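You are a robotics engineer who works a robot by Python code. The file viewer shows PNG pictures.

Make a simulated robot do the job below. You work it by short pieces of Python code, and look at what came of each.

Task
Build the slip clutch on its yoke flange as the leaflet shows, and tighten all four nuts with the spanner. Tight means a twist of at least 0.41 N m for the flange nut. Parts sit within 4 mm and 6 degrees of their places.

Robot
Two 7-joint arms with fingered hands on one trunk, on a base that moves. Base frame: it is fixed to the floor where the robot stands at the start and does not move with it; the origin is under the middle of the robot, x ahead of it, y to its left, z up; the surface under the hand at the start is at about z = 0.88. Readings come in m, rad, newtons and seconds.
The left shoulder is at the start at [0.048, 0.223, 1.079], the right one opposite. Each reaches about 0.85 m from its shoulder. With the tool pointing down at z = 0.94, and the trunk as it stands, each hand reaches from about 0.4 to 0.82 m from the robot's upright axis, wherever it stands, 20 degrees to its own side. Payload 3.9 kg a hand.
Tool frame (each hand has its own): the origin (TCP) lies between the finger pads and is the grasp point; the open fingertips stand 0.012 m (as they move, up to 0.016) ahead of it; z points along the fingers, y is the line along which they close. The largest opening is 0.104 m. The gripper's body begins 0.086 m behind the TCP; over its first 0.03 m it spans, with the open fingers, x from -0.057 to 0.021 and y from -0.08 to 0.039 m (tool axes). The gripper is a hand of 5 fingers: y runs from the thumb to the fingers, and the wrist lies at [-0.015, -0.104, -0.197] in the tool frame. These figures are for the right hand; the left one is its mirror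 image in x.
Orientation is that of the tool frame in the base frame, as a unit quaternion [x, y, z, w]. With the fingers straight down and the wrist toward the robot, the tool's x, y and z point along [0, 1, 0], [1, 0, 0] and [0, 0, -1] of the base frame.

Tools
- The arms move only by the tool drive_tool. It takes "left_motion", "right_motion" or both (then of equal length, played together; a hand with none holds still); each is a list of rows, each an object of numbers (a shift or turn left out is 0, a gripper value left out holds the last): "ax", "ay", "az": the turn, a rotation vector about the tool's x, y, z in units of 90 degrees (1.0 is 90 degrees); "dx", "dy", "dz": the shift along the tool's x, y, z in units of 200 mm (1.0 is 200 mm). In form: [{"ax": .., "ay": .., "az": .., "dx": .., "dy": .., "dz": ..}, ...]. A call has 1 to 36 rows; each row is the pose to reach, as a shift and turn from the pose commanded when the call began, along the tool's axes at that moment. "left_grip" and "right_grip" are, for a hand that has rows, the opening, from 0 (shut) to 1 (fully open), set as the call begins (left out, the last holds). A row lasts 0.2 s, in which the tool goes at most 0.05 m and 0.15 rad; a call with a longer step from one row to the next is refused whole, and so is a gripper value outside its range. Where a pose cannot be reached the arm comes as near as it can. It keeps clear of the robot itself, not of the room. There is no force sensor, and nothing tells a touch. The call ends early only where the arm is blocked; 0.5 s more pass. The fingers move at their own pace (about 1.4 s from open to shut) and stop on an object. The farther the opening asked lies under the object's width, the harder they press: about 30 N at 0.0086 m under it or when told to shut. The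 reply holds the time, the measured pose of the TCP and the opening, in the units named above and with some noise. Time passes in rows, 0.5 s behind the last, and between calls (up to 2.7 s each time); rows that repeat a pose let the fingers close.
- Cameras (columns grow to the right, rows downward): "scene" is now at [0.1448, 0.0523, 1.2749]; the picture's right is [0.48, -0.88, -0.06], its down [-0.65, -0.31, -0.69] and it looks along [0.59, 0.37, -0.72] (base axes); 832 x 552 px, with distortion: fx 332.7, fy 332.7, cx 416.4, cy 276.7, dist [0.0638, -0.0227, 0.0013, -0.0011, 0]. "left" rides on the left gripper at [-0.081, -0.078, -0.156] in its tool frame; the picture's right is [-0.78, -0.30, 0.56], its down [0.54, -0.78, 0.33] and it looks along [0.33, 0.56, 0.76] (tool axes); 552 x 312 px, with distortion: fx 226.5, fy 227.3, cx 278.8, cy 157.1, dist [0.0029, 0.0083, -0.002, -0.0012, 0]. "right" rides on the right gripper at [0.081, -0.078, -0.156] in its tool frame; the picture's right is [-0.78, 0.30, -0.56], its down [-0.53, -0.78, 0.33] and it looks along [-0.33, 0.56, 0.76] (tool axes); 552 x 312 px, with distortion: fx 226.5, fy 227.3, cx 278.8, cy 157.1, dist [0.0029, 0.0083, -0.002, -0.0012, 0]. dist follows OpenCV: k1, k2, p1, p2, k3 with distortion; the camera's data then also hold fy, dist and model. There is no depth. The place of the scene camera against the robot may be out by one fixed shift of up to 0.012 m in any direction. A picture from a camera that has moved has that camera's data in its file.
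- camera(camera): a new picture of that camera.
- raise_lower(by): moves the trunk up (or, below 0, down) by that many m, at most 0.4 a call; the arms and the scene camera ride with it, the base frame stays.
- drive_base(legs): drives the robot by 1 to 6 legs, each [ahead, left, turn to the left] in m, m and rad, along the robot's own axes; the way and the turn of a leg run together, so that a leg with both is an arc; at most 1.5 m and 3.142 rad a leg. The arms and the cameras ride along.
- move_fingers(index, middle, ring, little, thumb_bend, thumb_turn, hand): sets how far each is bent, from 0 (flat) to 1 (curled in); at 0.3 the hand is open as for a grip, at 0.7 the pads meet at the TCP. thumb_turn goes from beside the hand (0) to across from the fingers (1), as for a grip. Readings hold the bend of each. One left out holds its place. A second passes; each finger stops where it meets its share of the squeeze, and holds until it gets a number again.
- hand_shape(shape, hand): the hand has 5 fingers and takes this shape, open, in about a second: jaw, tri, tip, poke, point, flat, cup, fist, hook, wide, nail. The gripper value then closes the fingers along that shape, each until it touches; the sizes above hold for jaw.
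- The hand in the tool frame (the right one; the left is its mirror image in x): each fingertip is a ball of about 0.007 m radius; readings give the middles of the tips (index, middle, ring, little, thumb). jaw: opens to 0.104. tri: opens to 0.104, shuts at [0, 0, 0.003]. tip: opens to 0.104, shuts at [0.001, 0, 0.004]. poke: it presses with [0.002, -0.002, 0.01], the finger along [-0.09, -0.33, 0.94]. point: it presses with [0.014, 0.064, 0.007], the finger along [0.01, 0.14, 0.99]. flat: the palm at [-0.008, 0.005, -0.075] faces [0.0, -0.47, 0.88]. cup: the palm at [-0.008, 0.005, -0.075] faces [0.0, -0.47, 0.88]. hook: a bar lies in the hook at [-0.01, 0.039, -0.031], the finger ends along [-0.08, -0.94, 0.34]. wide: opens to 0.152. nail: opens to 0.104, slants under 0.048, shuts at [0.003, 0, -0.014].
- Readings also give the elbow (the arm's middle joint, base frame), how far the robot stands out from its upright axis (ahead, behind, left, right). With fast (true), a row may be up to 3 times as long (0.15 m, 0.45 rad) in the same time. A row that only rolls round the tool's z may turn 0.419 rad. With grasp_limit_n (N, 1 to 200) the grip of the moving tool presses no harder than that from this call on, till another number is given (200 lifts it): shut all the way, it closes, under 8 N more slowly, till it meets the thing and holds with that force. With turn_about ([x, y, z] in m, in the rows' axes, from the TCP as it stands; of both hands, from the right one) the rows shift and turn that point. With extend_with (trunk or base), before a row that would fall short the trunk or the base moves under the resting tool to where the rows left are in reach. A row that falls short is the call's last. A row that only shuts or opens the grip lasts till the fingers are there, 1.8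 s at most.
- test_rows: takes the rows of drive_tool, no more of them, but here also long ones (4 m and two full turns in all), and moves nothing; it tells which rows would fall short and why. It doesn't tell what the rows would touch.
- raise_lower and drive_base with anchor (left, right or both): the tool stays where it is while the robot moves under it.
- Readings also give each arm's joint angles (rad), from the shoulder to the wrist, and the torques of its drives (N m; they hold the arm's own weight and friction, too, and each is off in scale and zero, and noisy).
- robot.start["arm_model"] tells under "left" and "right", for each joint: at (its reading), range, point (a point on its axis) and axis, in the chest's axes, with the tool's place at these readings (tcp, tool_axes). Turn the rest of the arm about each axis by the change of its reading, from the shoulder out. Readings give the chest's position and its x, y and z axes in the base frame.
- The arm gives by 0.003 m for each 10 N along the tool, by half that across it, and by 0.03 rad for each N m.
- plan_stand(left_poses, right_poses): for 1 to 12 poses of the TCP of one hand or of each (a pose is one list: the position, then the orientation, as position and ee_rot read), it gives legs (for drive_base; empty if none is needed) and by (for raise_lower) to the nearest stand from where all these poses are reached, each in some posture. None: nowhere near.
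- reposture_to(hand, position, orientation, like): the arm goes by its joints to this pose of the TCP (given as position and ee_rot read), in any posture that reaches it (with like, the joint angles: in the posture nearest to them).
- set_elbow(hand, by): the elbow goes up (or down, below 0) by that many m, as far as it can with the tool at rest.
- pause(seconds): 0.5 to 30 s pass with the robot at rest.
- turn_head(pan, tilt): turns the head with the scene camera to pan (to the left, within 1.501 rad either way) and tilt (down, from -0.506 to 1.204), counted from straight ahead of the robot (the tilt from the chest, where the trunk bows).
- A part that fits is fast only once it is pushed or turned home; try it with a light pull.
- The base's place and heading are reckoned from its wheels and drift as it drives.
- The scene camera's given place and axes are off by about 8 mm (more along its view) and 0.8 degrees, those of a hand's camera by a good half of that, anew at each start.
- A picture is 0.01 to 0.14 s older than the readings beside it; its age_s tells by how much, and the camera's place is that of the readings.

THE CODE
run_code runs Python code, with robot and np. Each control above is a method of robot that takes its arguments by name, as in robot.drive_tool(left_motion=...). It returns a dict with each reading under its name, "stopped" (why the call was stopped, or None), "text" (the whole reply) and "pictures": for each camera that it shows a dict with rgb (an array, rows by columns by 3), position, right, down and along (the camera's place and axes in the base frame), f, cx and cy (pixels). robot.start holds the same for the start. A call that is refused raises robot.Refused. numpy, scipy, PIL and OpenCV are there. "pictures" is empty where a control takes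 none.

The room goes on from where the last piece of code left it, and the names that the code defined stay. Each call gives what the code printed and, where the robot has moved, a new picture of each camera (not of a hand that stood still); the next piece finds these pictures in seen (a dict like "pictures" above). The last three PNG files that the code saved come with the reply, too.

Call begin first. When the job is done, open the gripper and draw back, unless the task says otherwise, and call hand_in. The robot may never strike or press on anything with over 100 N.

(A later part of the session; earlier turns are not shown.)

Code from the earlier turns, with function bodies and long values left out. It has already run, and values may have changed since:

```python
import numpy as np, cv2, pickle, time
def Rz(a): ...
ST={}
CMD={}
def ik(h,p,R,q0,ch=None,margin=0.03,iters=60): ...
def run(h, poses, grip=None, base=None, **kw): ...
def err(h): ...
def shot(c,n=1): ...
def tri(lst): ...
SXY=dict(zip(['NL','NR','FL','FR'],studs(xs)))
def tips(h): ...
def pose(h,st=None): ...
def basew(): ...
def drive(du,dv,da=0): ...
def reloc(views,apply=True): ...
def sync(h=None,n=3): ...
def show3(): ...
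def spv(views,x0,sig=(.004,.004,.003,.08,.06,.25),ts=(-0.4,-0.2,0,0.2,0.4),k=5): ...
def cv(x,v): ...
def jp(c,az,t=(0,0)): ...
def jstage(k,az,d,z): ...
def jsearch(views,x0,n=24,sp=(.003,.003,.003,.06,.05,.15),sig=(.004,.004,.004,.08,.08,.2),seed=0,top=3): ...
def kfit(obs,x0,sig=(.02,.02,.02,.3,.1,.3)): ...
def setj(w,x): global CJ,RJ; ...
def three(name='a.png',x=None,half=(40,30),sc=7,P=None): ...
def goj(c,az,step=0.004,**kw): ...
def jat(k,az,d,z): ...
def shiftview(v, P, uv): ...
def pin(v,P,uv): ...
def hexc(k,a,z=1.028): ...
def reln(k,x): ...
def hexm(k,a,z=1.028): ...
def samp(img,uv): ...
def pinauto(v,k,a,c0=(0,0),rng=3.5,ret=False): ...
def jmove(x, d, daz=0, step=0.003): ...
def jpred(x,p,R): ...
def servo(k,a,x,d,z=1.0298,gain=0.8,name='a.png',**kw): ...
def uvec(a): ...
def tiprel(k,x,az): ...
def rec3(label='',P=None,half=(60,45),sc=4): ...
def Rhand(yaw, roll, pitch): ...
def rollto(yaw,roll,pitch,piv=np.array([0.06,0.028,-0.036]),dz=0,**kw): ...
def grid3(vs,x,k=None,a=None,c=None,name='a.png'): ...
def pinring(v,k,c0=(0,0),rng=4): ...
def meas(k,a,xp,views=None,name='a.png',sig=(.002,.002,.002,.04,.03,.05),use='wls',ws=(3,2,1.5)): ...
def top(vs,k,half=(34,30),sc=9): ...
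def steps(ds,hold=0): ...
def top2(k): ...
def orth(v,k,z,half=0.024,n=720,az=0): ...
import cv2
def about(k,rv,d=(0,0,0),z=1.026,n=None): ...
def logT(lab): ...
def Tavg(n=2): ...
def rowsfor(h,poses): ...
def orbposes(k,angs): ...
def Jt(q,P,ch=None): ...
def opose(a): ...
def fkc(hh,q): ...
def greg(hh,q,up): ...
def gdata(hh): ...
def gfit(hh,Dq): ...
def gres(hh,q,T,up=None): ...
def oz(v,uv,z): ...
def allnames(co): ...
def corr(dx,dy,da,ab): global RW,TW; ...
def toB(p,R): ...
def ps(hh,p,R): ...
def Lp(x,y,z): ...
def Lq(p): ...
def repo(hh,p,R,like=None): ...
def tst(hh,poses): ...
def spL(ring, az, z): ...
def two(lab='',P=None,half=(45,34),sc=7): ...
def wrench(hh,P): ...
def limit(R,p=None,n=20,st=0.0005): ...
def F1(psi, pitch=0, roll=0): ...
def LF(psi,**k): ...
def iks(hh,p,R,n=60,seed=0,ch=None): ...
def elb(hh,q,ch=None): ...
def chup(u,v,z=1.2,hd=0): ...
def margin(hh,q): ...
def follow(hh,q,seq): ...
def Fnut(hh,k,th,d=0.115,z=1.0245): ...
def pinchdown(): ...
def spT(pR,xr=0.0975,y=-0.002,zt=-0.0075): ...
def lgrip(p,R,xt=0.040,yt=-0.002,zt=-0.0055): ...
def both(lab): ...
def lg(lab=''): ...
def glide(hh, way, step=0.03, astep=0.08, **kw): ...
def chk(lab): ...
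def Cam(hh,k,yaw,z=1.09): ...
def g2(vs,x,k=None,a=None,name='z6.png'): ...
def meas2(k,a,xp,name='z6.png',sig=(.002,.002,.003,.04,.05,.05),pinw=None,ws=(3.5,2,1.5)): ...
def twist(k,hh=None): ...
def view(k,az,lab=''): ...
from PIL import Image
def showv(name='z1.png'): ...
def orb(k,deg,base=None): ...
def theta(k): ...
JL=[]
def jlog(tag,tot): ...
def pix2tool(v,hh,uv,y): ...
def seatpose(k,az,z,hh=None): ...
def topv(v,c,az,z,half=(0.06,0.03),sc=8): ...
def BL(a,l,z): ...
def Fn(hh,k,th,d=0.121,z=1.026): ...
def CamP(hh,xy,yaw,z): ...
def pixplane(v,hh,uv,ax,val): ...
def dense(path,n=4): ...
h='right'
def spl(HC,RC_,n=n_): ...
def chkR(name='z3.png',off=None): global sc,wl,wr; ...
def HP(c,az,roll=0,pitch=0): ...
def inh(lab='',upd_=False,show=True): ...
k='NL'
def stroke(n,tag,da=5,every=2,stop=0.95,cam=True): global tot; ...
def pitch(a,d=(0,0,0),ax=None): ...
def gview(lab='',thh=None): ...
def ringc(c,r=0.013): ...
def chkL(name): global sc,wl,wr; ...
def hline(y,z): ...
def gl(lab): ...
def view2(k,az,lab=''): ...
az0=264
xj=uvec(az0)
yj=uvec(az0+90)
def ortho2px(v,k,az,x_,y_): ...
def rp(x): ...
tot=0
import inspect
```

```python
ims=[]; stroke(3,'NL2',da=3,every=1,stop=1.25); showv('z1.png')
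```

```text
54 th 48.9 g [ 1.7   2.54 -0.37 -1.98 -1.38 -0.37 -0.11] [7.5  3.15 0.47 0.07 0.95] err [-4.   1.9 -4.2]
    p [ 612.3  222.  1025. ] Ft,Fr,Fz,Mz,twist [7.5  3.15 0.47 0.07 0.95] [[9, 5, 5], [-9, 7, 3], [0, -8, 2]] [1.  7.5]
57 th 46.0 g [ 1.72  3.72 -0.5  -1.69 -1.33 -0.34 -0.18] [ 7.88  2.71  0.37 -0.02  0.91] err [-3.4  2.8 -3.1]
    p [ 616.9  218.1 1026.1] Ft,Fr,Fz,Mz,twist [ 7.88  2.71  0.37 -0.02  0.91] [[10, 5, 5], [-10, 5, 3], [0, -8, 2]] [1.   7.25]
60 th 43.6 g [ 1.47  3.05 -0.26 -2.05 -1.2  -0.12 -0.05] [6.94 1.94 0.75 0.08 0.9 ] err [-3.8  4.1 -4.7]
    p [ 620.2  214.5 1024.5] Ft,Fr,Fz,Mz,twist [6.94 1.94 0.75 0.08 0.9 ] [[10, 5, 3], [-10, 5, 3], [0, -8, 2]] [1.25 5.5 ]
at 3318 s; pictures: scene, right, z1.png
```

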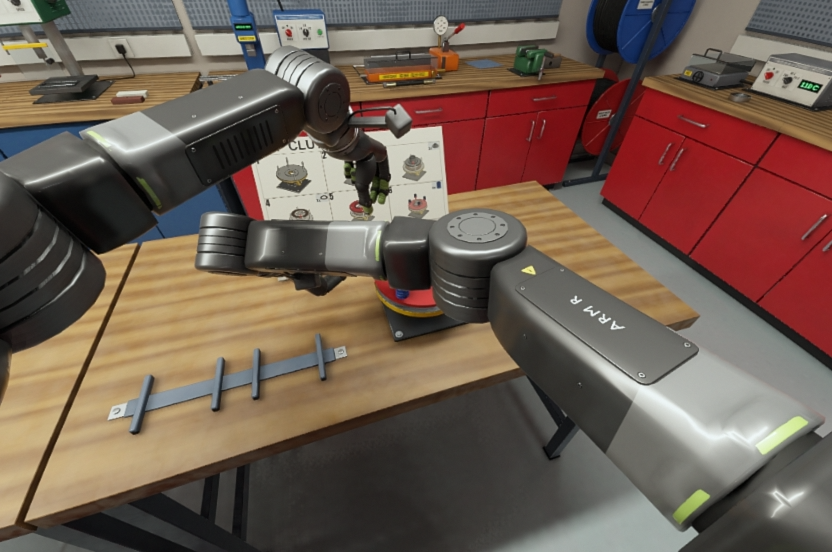

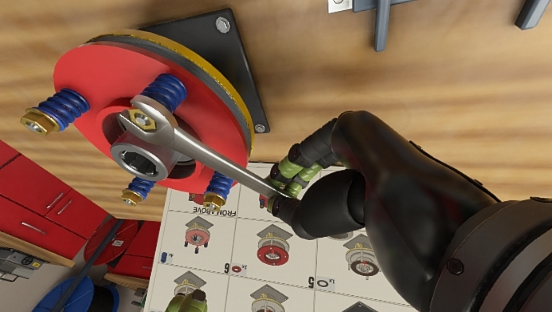

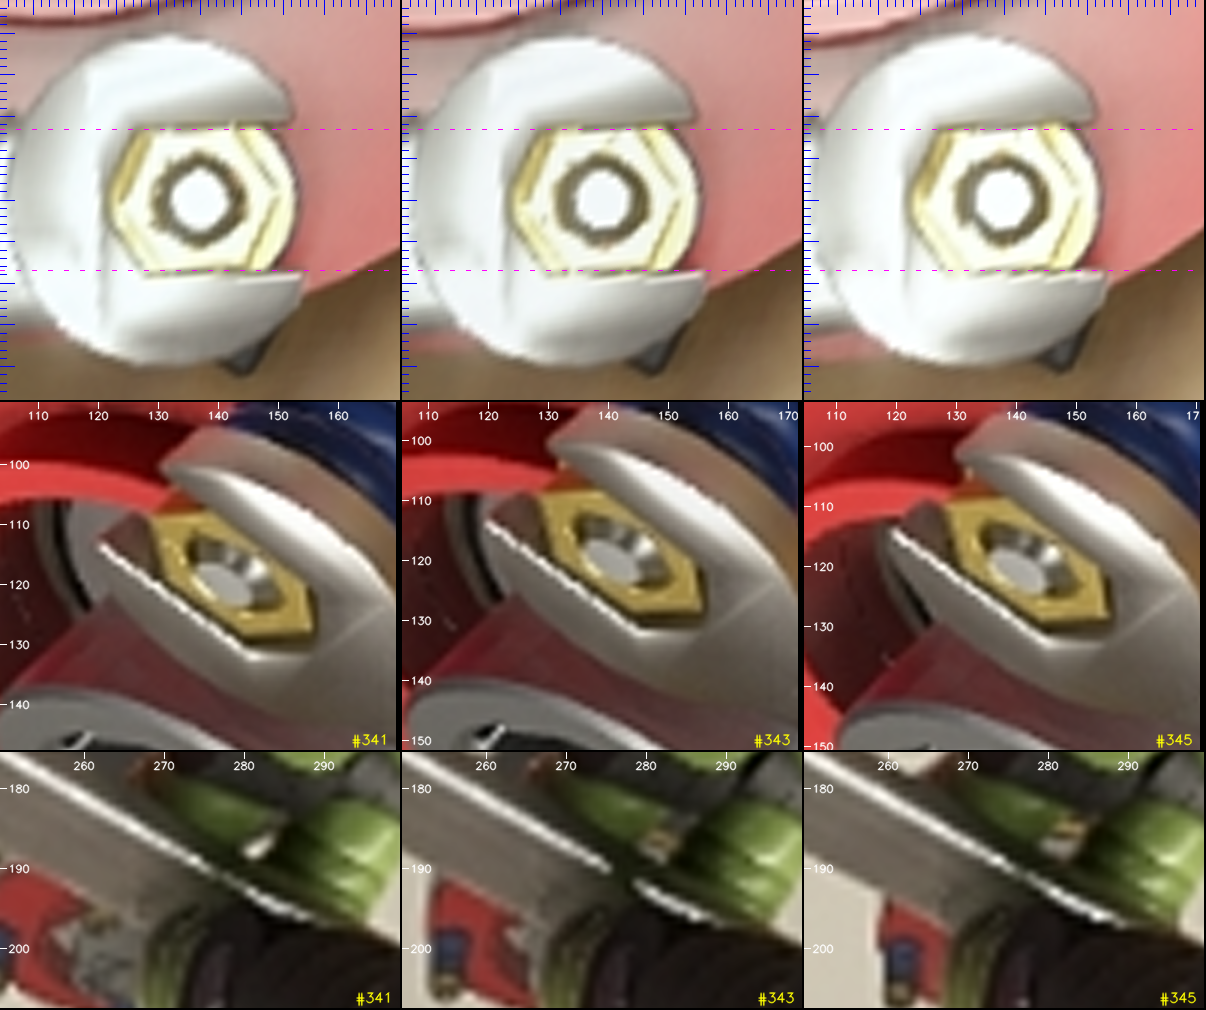

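```python
ims=[]
for a in [2.5,1.5,1.0]:
    about(k,[0,0,a]); tot-=a
    print('err',err(h)[0].round(1),err(h)[1].round(2)); view2(k,az0-60+2,'back')
showv('z1.png')
```

```text
err [-1.3  2.1 -3. ] [-0.09 -0.08  0.64]
back p [ 619.3  216.3 1026.2] Ft,Fr,Fz,Mz,twist [3.99 1.97 0.95 0.04 0.51] [[10, 5, 3], [-10, 5, 3], [0, -8, 2]] [3.75 6.75]
err [ 1.1 -0.6 -3. ] [0.01 0.02 0.27]
back p [ 619.6  215.8 1026.2] Ft,Fr,Fz,Mz,twist [1.75 0.93 1.56 0.02 0.23] [[10, 5, 3], [-10, 5, 3], [0, -8, 2]] [3.75 6.75]
err [ 0.9 -0.3 -1.9] [-0.18 -0.07  0.84]
back p [ 618.   217.5 1027.3] Ft,Fr,Fz,Mz,twist [ 0.43 -2.84  1.82 -0.01  0.04] [[10, 5, 3], [-10, 5, 3], [0, -8, 2]] [3.   5.25]
at 3321 s; pictures: scene, right, z1.png
```

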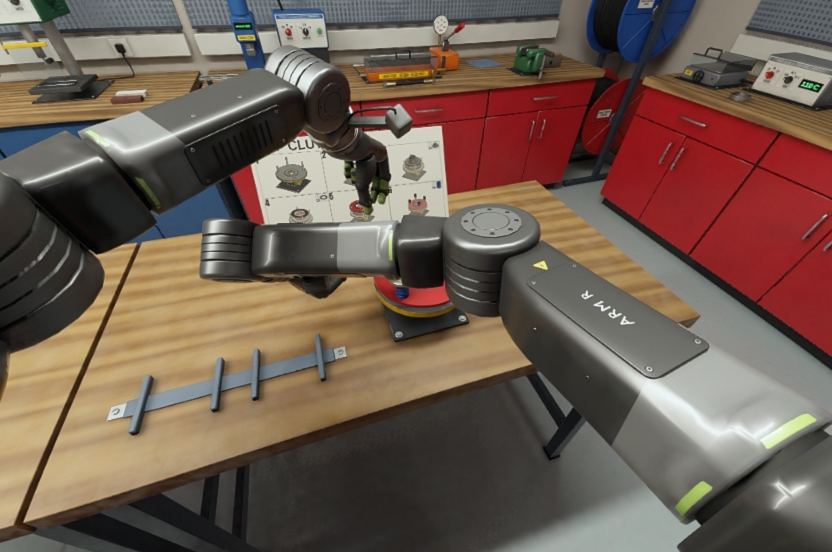

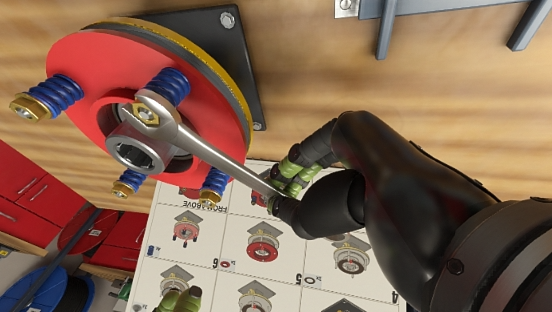

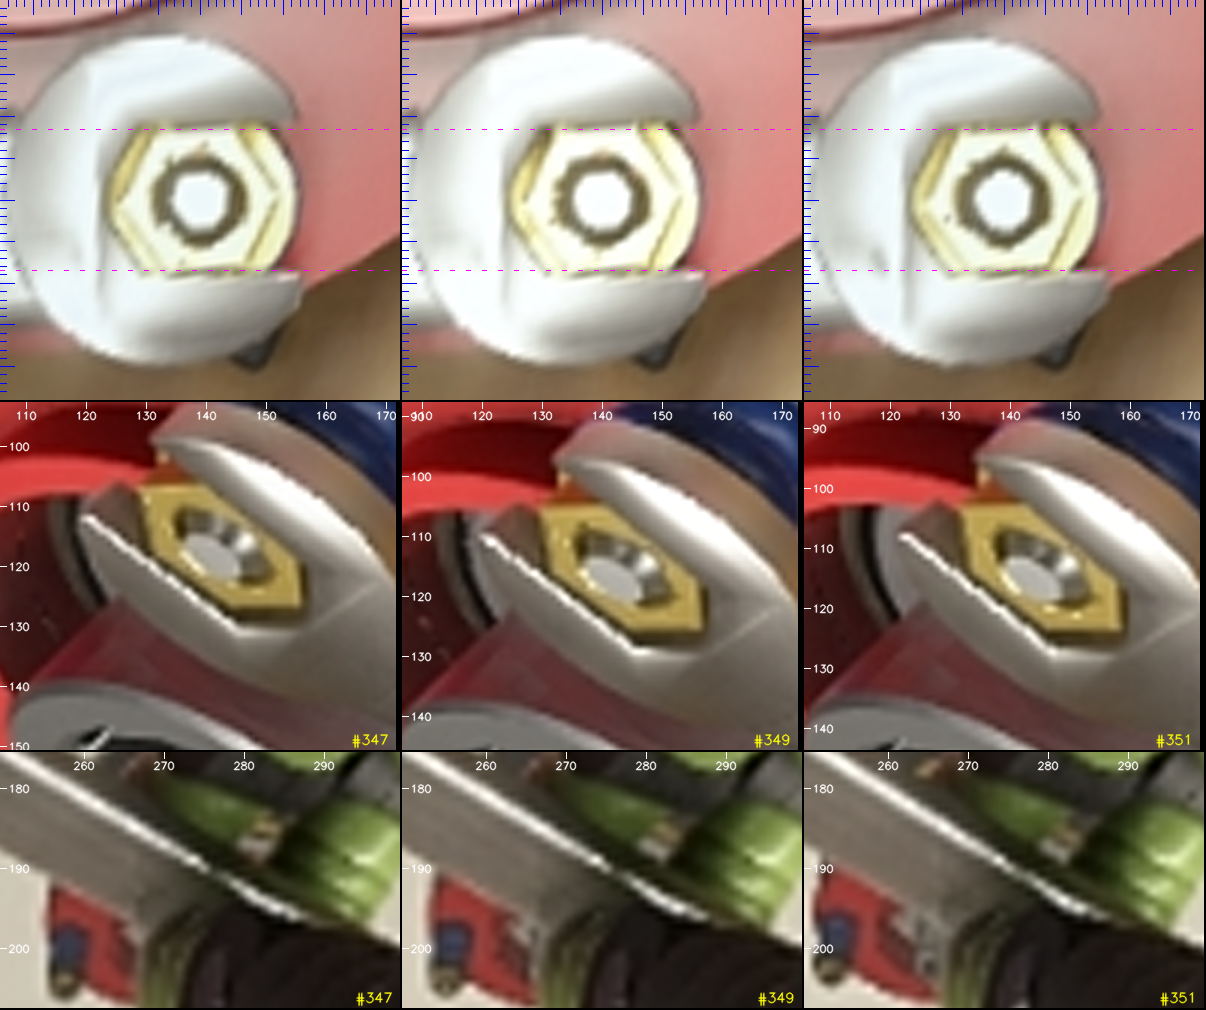

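```python
ims=[]
about(k,[0,0,0.7]); 
steps([-0.002*uvec(207)]); view2(k,206,'out')
steps([np.array([0,0,0.006])]); view2(k,206,'up6')
steps([np.array([0,0,0.005])]); view2(k,206,'up11')
showv('z1.png')
```

```text
out p [ 616.5  216.6 1026.3] Ft,Fr,Fz,Mz,twist [ 1.46  2.33  0.51 -0.01  0.16] [[9, 5, 4], [-10, 5, 3], [0, -8, 2]] [1.75 5.25]
up6 p [ 616.7  216.4 1032.5] Ft,Fr,Fz,Mz,twist [ 1.83  3.28  1.69 -0.03  0.18] [[9, 5, 4], [-10, 5, 3], [0, -8, 2]] [2.   5.25]
up11 p [ 618.   218.2 1036.8] Ft,Fr,Fz,Mz,twist [ 1.    2.24  2.51 -0.08  0.04] [[8, 6, 5], [-10, 5, 2], [1, -8, 1]] [2.   5.25]
at 3324 s; pictures: scene, right, z1.png
```

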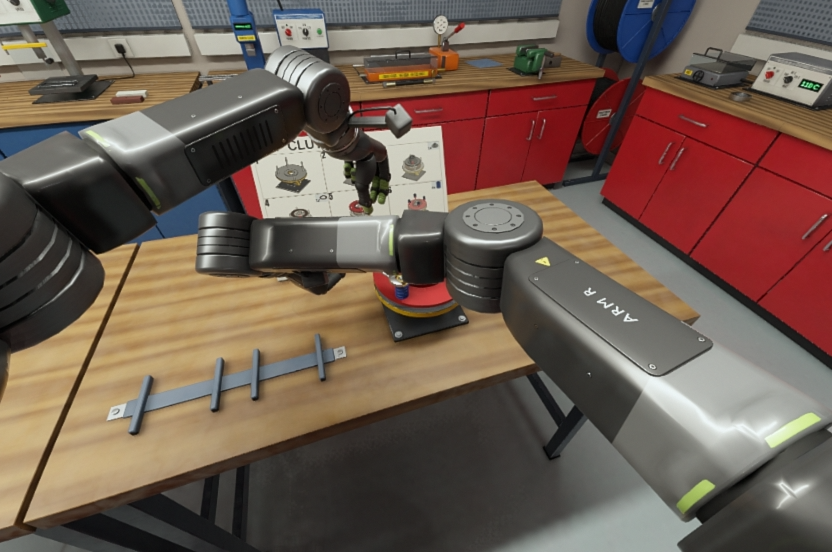

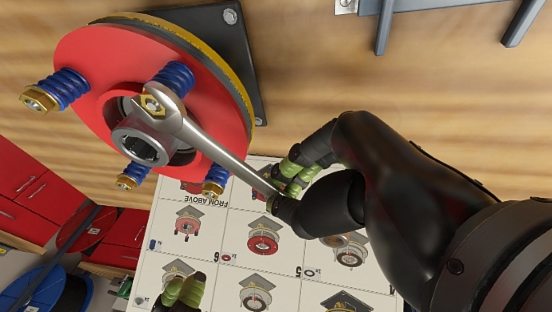

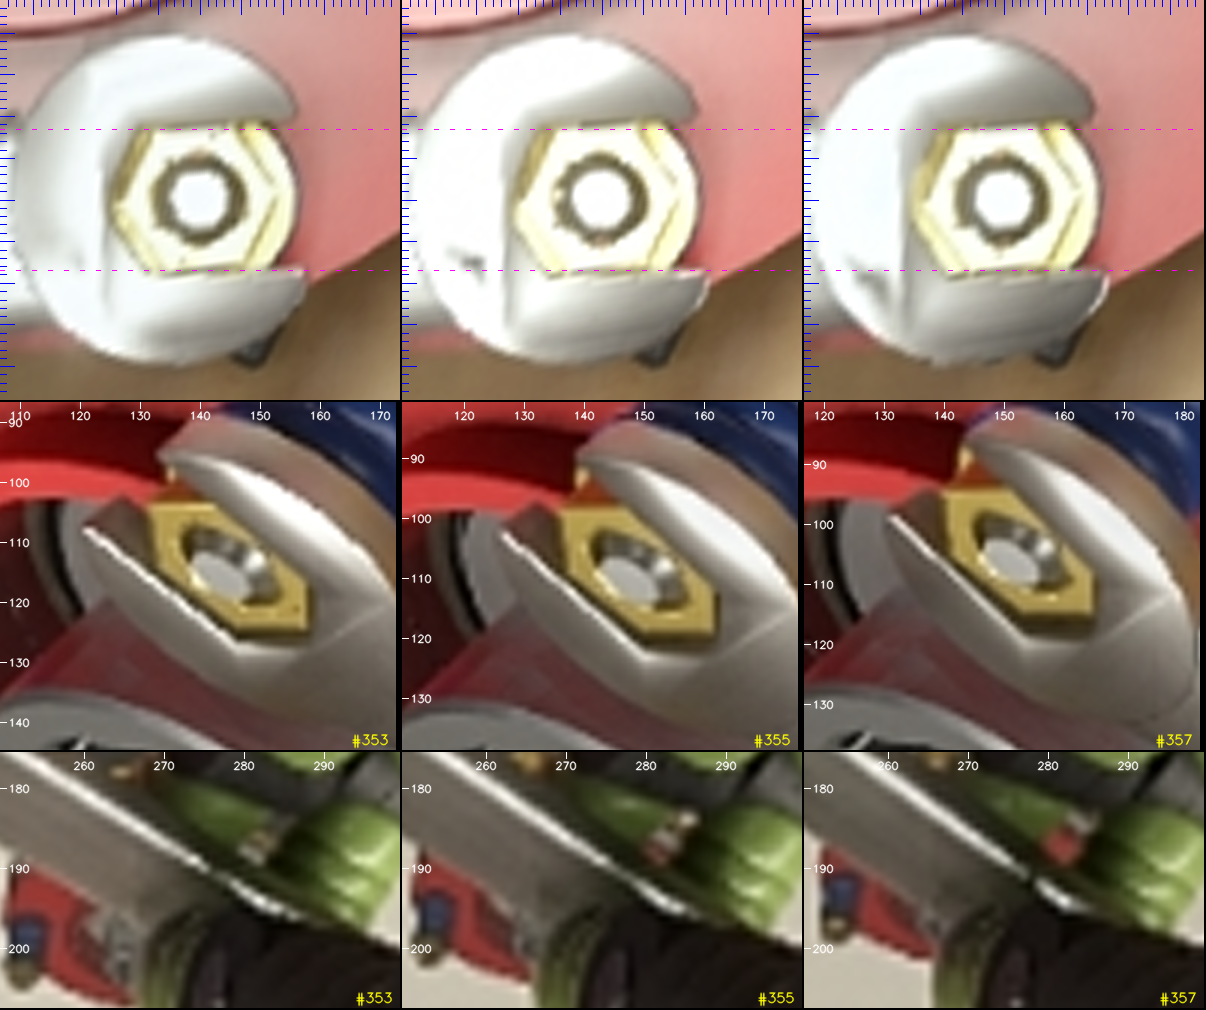

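```python
ims=[]
about(k,[0,0,1.0]); view2(k,206,'yaw')
steps([-0.005*uvec(208)]); view2(k,206,'out5')
steps([-0.005*uvec(208)]); view2(k,206,'out10')
showv('z1.png')
```

```text
yaw p [ 616.8  218.1 1036.1] Ft,Fr,Fz,Mz,twist [-0.82 -0.38  1.59 -0.01 -0.1 ] [[9, 5, 4], [-11, 6, 3], [-1, -9, 1]] [1.75 5.25]
out5 p [ 621.5  221.7 1036.9] Ft,Fr,Fz,Mz,twist [-0.05  0.34  1.12  0.03  0.02] [[9, 5, 4], [-11, 6, 3], [-1, -9, 1]] [1.75 5.25]
out10 p [ 625.2  223.8 1037.5] Ft,Fr,Fz,Mz,twist [0.48 0.75 0.47 0.02 0.08] [[9, 5, 4], [-11, 6, 3], [-1, -9, 1]] [1.75 5.25]
at 3328 s; pictures: scene, right, z1.png
```

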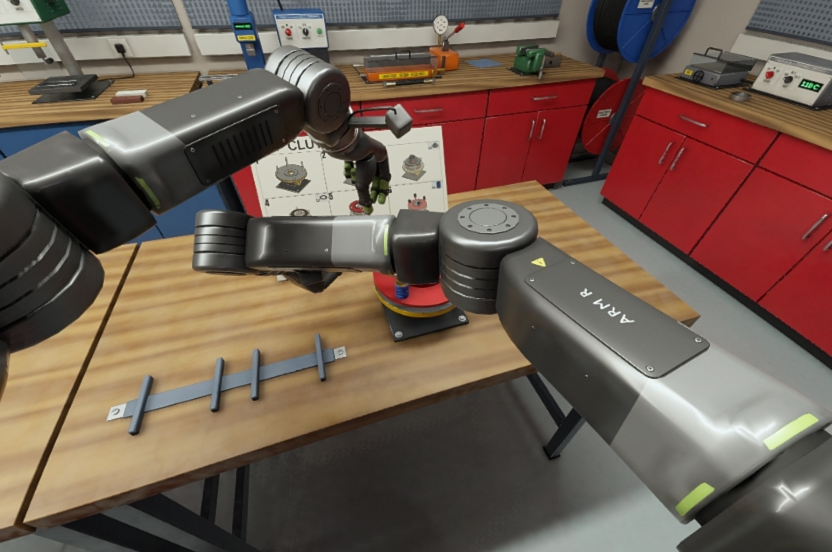

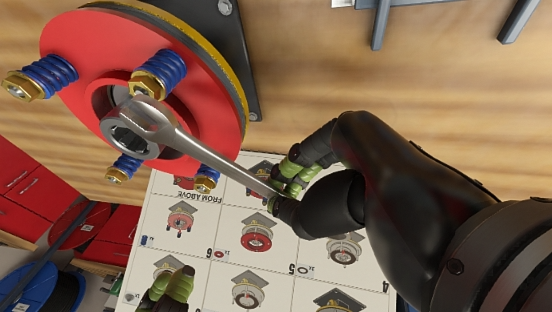

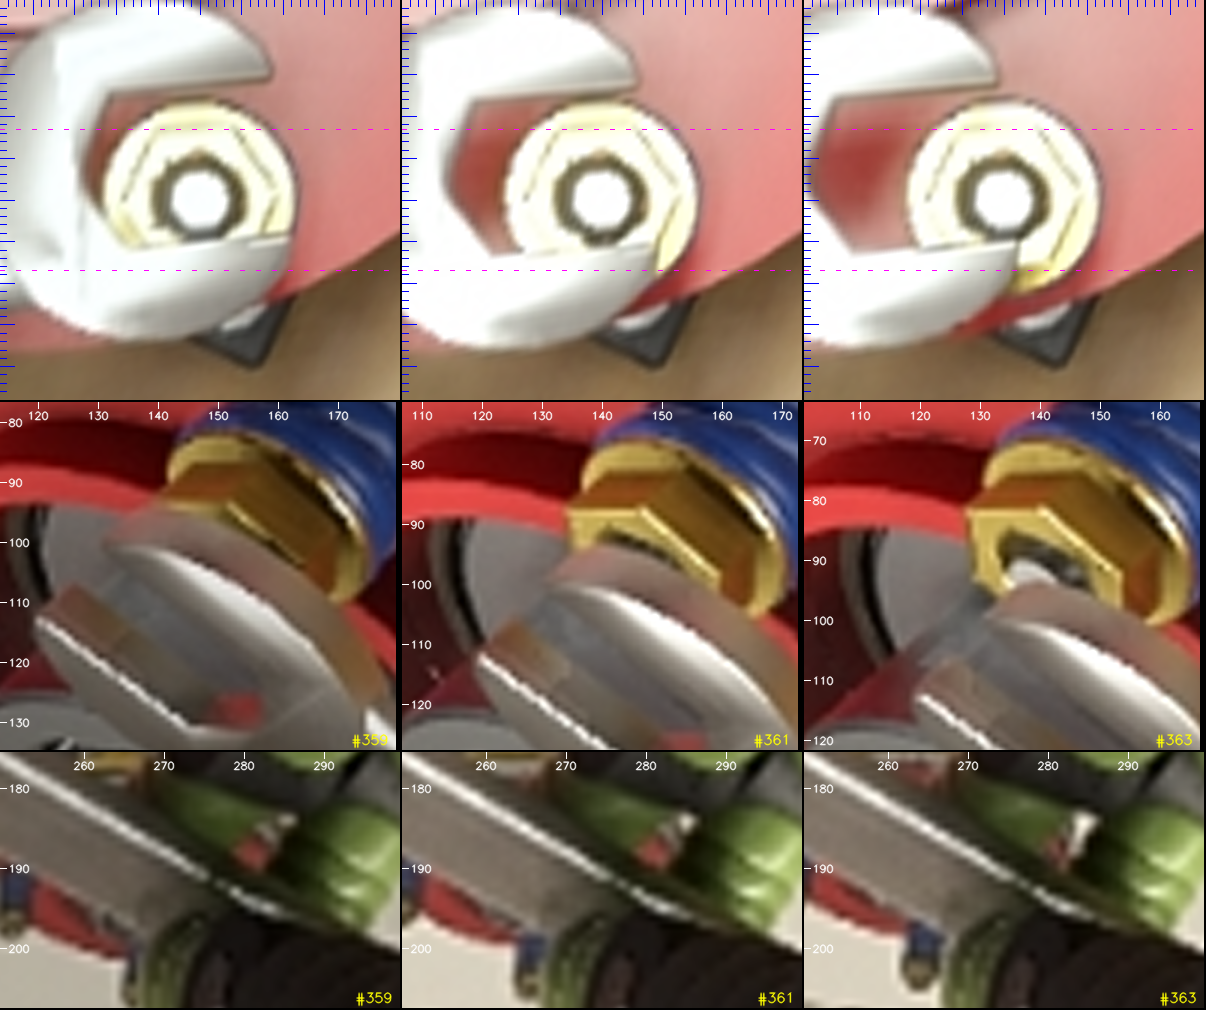

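```python
steps([np.array([0,0,0.010])])
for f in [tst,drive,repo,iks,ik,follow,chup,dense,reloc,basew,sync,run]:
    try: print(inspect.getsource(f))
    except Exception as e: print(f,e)
TPL=JL[-1]['cmd']; v=TPL[0][:2]-SXY['NL']; th_t=np.degrees(np.arctan2(v[1],v[0])); print(th_t,np.linalg.norm(v),TPL[0][2])
def PT(k_,th,dz=0,dr=0):
    dR=Rz(th-th_t); vv=dR@np.r_[v0_,0]; vv=vv*(1+dr/np.linalg.norm(vv))
    return np.r_[SXY[k_],TPL[0][2]+dz]+vv,dR@TPL[1]
v0_=v.copy()
print(basew(), ST['right_joint angles'],ST['left_joint angles'])
```

```text
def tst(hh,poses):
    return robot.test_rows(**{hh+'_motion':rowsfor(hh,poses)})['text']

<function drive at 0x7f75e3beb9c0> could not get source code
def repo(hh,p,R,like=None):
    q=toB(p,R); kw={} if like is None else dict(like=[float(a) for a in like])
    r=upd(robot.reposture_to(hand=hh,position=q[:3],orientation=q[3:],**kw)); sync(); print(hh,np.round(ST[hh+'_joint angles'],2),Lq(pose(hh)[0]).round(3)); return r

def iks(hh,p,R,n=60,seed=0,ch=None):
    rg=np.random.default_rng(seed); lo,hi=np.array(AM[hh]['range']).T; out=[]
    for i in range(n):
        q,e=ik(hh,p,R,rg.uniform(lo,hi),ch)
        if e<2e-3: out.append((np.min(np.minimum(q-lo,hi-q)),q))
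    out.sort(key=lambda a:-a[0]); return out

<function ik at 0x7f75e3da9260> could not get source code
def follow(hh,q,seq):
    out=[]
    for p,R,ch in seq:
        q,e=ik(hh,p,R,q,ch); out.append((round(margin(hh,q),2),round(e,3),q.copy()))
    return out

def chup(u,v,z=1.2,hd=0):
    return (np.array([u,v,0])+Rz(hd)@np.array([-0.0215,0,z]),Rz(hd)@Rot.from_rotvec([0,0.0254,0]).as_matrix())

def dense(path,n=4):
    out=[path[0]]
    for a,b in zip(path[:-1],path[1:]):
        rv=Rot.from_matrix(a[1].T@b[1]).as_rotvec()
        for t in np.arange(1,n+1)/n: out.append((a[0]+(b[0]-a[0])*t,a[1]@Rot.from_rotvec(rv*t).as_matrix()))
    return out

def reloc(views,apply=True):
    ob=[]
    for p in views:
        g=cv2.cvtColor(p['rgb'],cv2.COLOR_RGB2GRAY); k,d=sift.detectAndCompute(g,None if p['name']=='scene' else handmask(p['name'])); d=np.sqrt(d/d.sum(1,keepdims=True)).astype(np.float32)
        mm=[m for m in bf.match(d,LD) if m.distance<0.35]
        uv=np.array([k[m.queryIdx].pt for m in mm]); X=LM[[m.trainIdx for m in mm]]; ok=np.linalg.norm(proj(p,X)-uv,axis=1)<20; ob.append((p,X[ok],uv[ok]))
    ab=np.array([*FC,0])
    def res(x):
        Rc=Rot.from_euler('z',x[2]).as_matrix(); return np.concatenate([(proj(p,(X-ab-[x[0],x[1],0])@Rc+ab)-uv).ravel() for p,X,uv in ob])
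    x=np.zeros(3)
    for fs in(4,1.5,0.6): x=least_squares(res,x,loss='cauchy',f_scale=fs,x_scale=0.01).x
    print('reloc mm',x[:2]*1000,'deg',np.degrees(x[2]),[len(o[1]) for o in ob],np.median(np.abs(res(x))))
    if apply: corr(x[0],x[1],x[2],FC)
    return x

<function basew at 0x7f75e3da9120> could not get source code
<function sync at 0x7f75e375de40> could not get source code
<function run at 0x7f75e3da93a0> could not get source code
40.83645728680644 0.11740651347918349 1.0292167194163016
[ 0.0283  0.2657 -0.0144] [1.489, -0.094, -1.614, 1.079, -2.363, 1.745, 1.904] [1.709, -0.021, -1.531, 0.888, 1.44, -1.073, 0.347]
at 3329 s; pictures: scene, right
```

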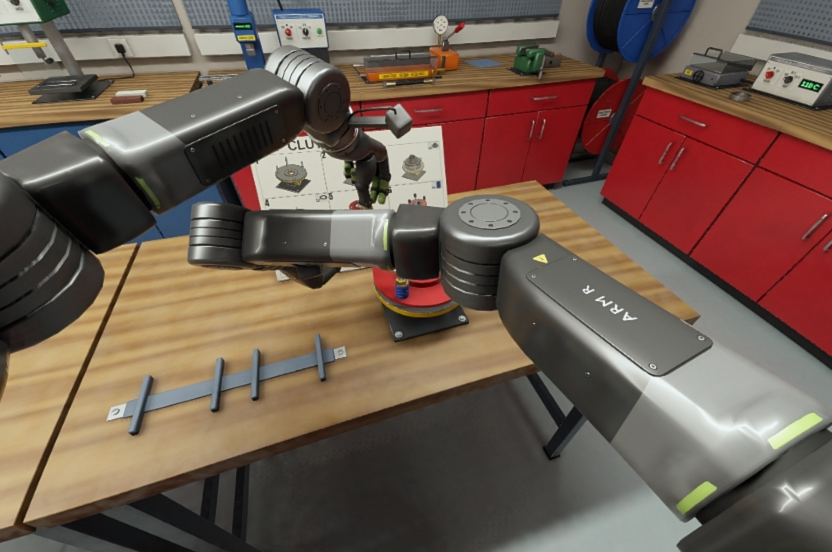

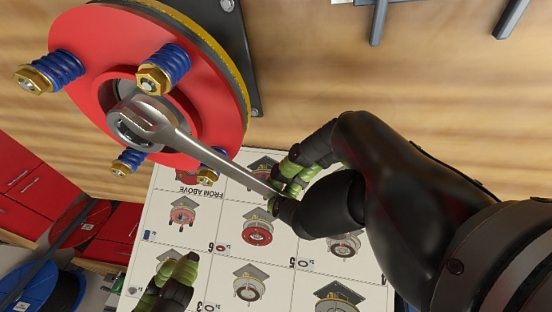

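```python
s_=shot('scene',2); w_=shot('left',1); r_=shot('right',1)
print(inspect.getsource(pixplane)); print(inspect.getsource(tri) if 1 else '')
Image.fromarray(np.concatenate([w_['rgb'],r_['rgb']],0)).resize((1104,1248)).save('z1.png')
print(pose('left')[0], tips('left').round(3))
```

```text
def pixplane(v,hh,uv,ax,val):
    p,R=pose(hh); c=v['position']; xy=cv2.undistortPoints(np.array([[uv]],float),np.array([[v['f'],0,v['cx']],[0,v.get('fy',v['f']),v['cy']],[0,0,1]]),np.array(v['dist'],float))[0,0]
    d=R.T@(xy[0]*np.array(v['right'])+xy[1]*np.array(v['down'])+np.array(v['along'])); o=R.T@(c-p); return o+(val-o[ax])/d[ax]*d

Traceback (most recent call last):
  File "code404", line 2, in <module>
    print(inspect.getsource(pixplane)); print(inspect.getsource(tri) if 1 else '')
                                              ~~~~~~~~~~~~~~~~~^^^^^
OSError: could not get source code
at 3329 s; pictures: none, as the robot has not moved
```

```python
def ray(v,uv):
    xy=cv2.undistortPoints(np.array([[uv]],float),np.array([[v['f'],0,v['cx']],[0,v.get('fy',v['f']),v['cy']],[0,0,1]]),np.array(v['dist'],float))[0,0]
    return np.array(v['position']),xy[0]*np.array(v['right'])+xy[1]*np.array(v['down'])+np.array(v['along'])
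for uv in [(441,127),(277,280),(252,160)]:
    o,d=ray(s_,uv)
    print(uv,[ (o+(u-o[0])/d[0]*d).round(3) for u in (0.80,0.83,0.87)],(o+(0.88-o[2])/d[2]*d).round(3))
Image.fromarray(np.concatenate([w_['rgb'],r_['rgb']],0)).resize((1104,1248)).save('z1.png')
print(pose('left')[0], tips('left').round(3))
```

```text
(441, 127) [array([ 0.8  , -0.034,  1.172]), array([ 0.83 , -0.047,  1.161]), array([ 0.87 , -0.063,  1.146])] [ 1.563 -0.342  0.88 ]
(277, 280) [array([0.8  , 0.378, 0.852]), array([0.83 , 0.384, 0.826]), array([0.87 , 0.393, 0.791])] [0.767 0.371 0.88 ]
(252, 160) [array([0.8  , 0.339, 1.151]), array([0.83 , 0.344, 1.138]), array([0.87 , 0.35 , 1.121])] [1.45 0.44 0.88]
[0.645  0.1558 1.1146] [[-0.008  0.018  0.004]
 [ 0.009  0.017  0.004]
 [ 0.026 -0.008 -0.054]
 [ 0.036 -0.008 -0.062]
 [ 0.    -0.018  0.003]]
at 3329 s; pictures: z1.png
```

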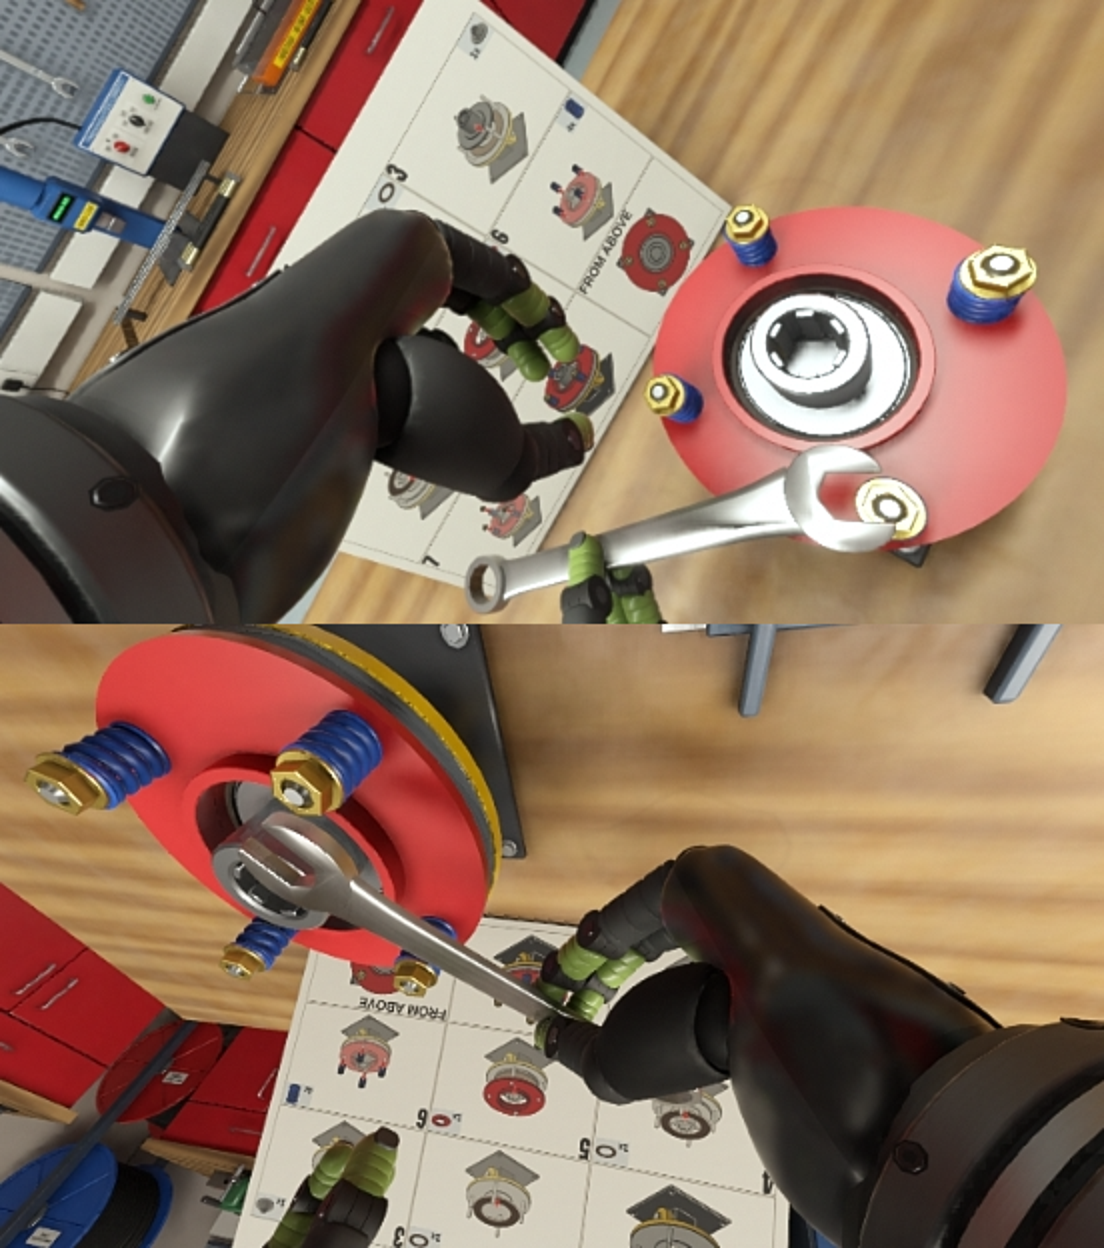

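```python
def tri2(obs):
    A=np.zeros((3,3)); b=np.zeros(3)
    for v,uv in obs:
        o,d=ray(v,uv); d=d/np.linalg.norm(d); P=np.eye(3)-np.outer(d,d); A+=P; b+=P@o
    return np.linalg.solve(A,b)
print(tri2([(w_,(478/2,33/2)),(r_,(266/2,(1205-624)/2))]))
print(tri2([(w_,(574/2,108/2)),(r_,(296/2,(1092-624)/2))]))
print(tri2([(w_,(385/2,192/2)),(r_,(428/2,(1237-624)/2))]))
for yaw in (-35,-60,-80,-100):
    p,R=Cam('left','FL',yaw,1.115); print(yaw,p.round(3),[ (p+R@np.array(a)).round(3) for a in [(-0.024,0.06,-0.05),(0.058,0.06,-0.07),(0,0.02,0.01)]])
```

```text
[ 0.8619 -0.0402  1.1076]
[ 0.8211 -0.0399  1.0274]
[0.8823 0.097  1.104 ]
-35 [0.756 0.156 1.115] [array([0.792, 0.102, 1.165]), array([0.839, 0.169, 1.185]), array([0.773, 0.145, 1.105])]
-60 [0.755 0.108 1.115] [array([0.764, 0.044, 1.165]), array([0.835, 0.085, 1.185]), array([0.765, 0.09 , 1.105])]
-80 [0.739 0.072 1.115] [array([0.726, 0.009, 1.165]), array([0.807, 0.023, 1.185]), array([0.743, 0.052, 1.105])]
-100 [0.712 0.044 1.115] [array([ 0.678, -0.011,  1.165]), array([ 0.759, -0.025,  1.185]), array([0.709, 0.024, 1.105])]
at 3329 s; pictures: none, as the robot has not moved
```

```python
th_c=np.degrees(np.arctan2(*(CMD[h][0][:2]-SXY['NL'])[::-1])); print(th_c,CMD[h][0])
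way=[PT('NL',t,dz=0.022,dr=0.006) for t in np.linspace(48,108,7)]
r=glide(h,way,step=0.02,astep=0.06); print(r['stopped'],err(h),np.round(ST['right_joint angles'],2))
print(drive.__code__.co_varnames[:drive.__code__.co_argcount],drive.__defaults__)
ims=[]; view2('NL',272,'hi'); showv('z1.png')
```

```text
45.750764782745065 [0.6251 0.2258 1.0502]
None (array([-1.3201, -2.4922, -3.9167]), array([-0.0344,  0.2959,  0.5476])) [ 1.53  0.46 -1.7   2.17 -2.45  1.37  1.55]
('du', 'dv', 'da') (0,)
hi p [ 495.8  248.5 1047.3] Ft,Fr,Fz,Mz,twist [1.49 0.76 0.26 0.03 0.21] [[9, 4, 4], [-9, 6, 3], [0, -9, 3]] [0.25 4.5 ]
at 3336 s; pictures: scene, right, z1.png
```

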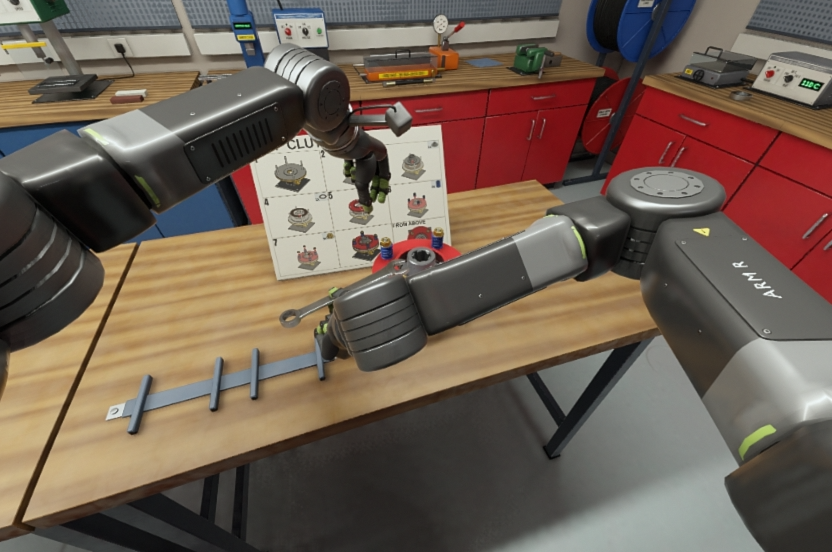

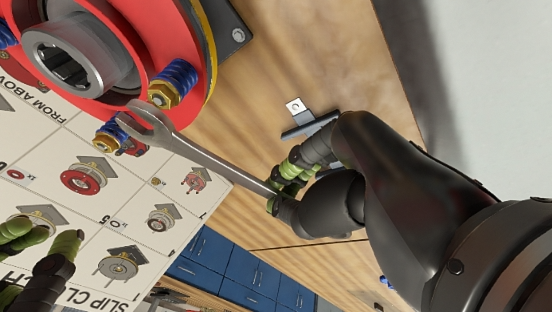

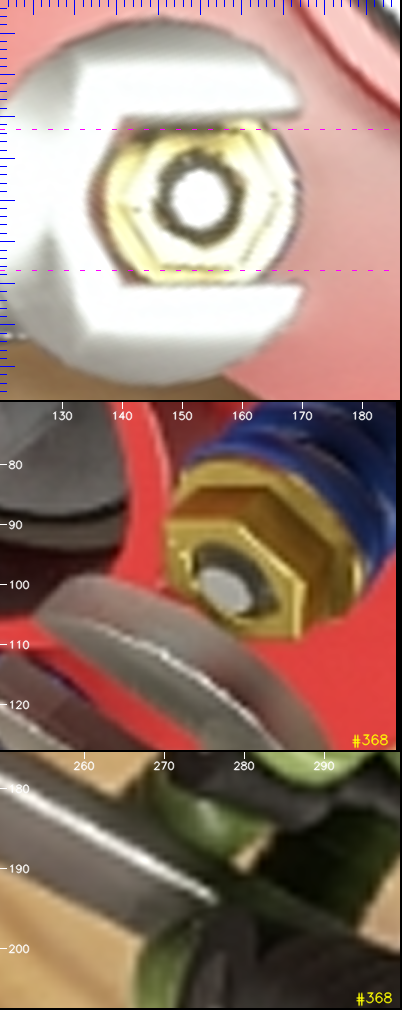

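```python
r=drive(0.100,0.0); print(basew()); sync()
x=reloc([shot('scene',2)]); sync(); print(basew(),pose('right')[0],pose('left')[0])
k='FL'; ims=[]; view2('FL',272,'hi'); showv('z1.png')
```

```text
drive None [ 0.1344  0.2622 -0.0134]
[ 0.1344  0.2622 -0.0134]
reloc mm [-0.9277 -0.2006] deg 0.012882584853196046 [199] 0.22699182465463252
[ 0.1334  0.2619 -0.0131] [0.5974 0.2487 1.0479] [0.7449 0.1537 1.1142]
hi p [ 597.4  248.7 1047.9] Ft,Fr,Fz,Mz,twist [-1.11 -0.42  2.35  0.03 -0.1 ] [[8, 5, 4], [-10, 4, 3], [0, -9, 2]] [2.25 5.75]
at 3338 s; pictures: scene, right, left, z1.png
```

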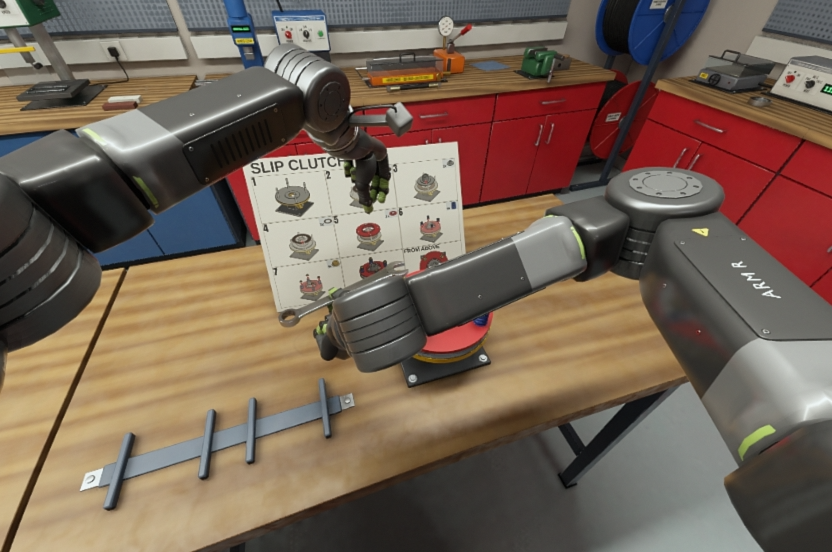

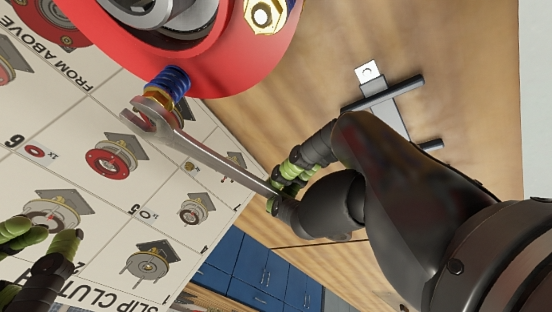

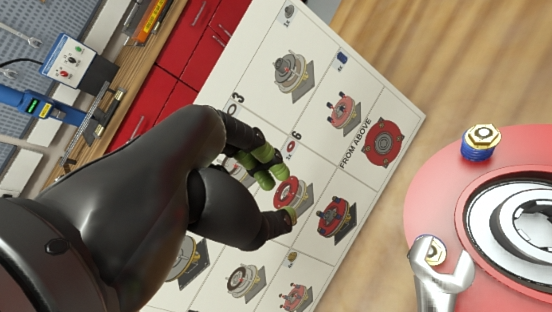

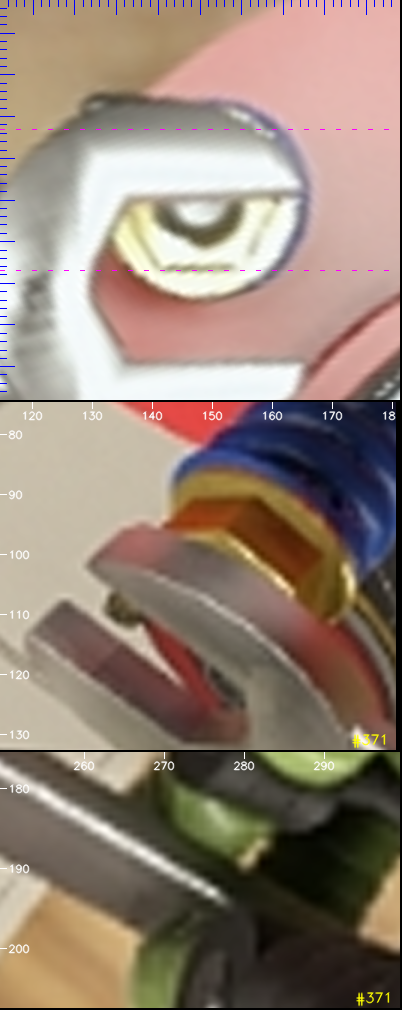

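```python
glide('left',[Cam('left','FL',-35,1.115)],step=0.01)
glide(h,[PT('FL',108,dz=0.016,dr=0.005)],step=0.006)
ims=[]; view2('FL',272,'hi')
steps([np.array([0,0,-0.004])]); view2('FL',272,'-4'); showv('z1.png'); print(err(h))
```

```text
hi p [ 607.6  250.2 1045.5] Ft,Fr,Fz,Mz,twist [ 1.8   0.62 -0.11  0.07  0.29] [[8, 5, 4], [-9, 5, 3], [0, -9, 2]] [1.5 5. ]
-4 p [ 607.6  250.  1041.5] Ft,Fr,Fz,Mz,twist [0.85 0.14 0.47 0.09 0.19] [[9, 6, 5], [-9, 5, 3], [0, -9, 2]] [1.5 5. ]
(array([-0.491 , -1.1099,  0.2833]), array([ 0.0303,  0.285 , -0.0606]))
at 3342 s; pictures: scene, right, left, z1.png
```

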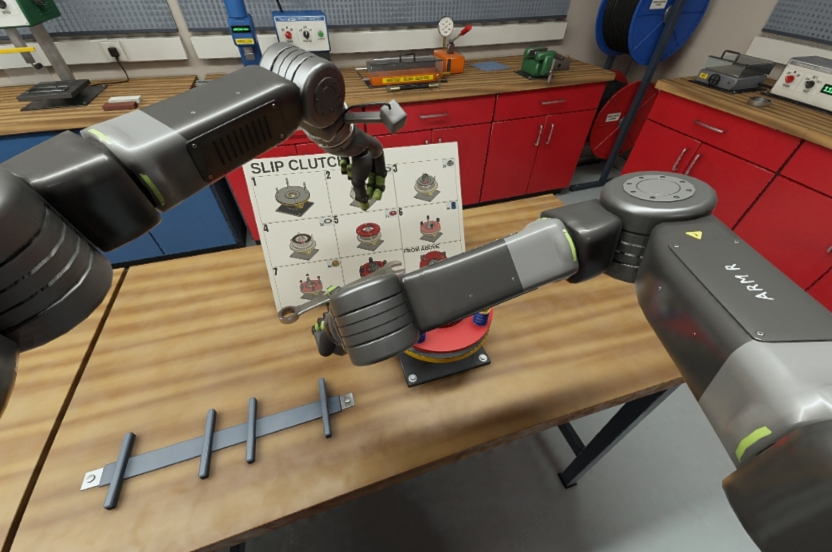

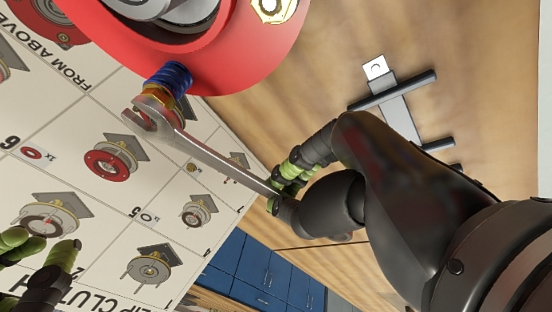

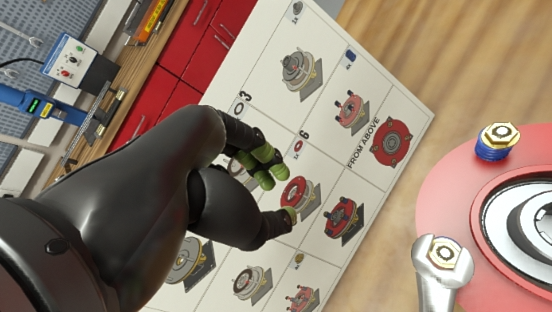

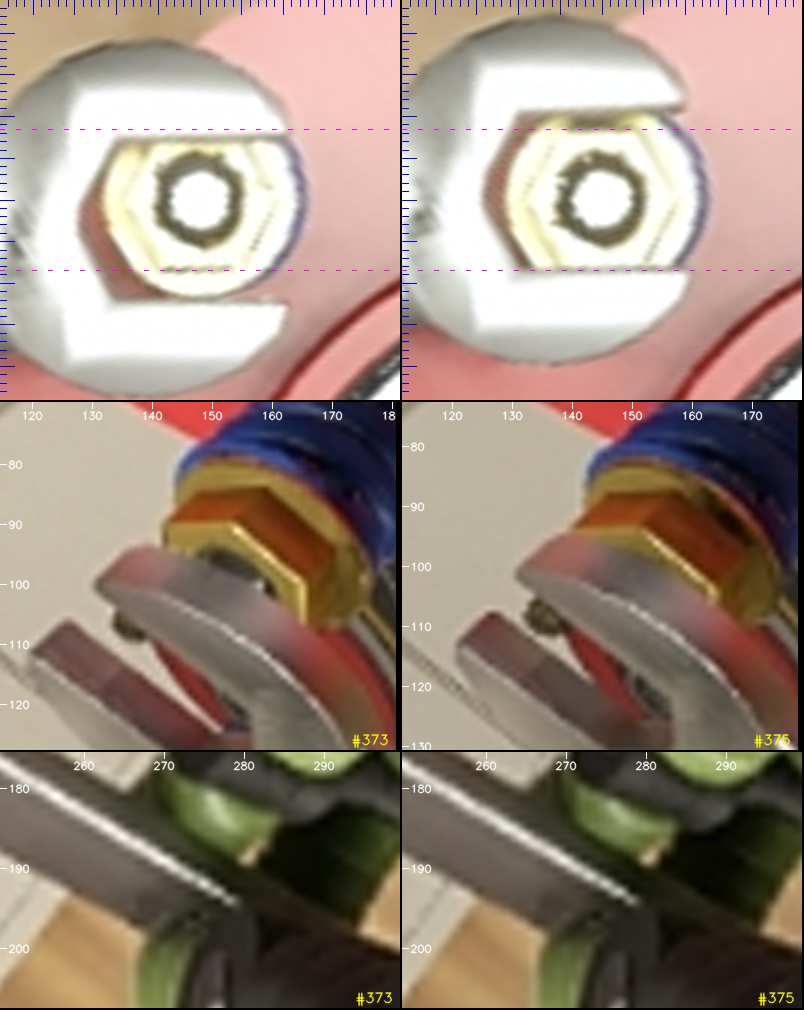

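```python
ims=[]
ey=uvec(272+90); ex=uvec(272)
steps([np.array([0,0,-0.003])-0.001*ey]); view2('FL',272,'-3')
steps([np.array([0,0,-0.003])]); view2('FL',272,'-6'); showv('z1.png'); print(err(h))
```

```text
-3 p [ 606.7  250.6 1038.8] Ft,Fr,Fz,Mz,twist [-0.38  0.1   1.15  0.09  0.04] [[9, 6, 5], [-9, 5, 3], [0, -9, 2]] [1.5 5. ]
-6 p [ 606.7  250.5 1034.7] Ft,Fr,Fz,Mz,twist [ 1.7   0.71 -0.16  0.06  0.27] [[9, 6, 5], [-9, 5, 3], [0, -9, 2]] [1.75 5.  ]
(array([-0.3731, -0.5155, -0.5167]), array([-0.0212,  0.2317,  0.0151]))
at 3343 s; pictures: scene, right, z1.png
```

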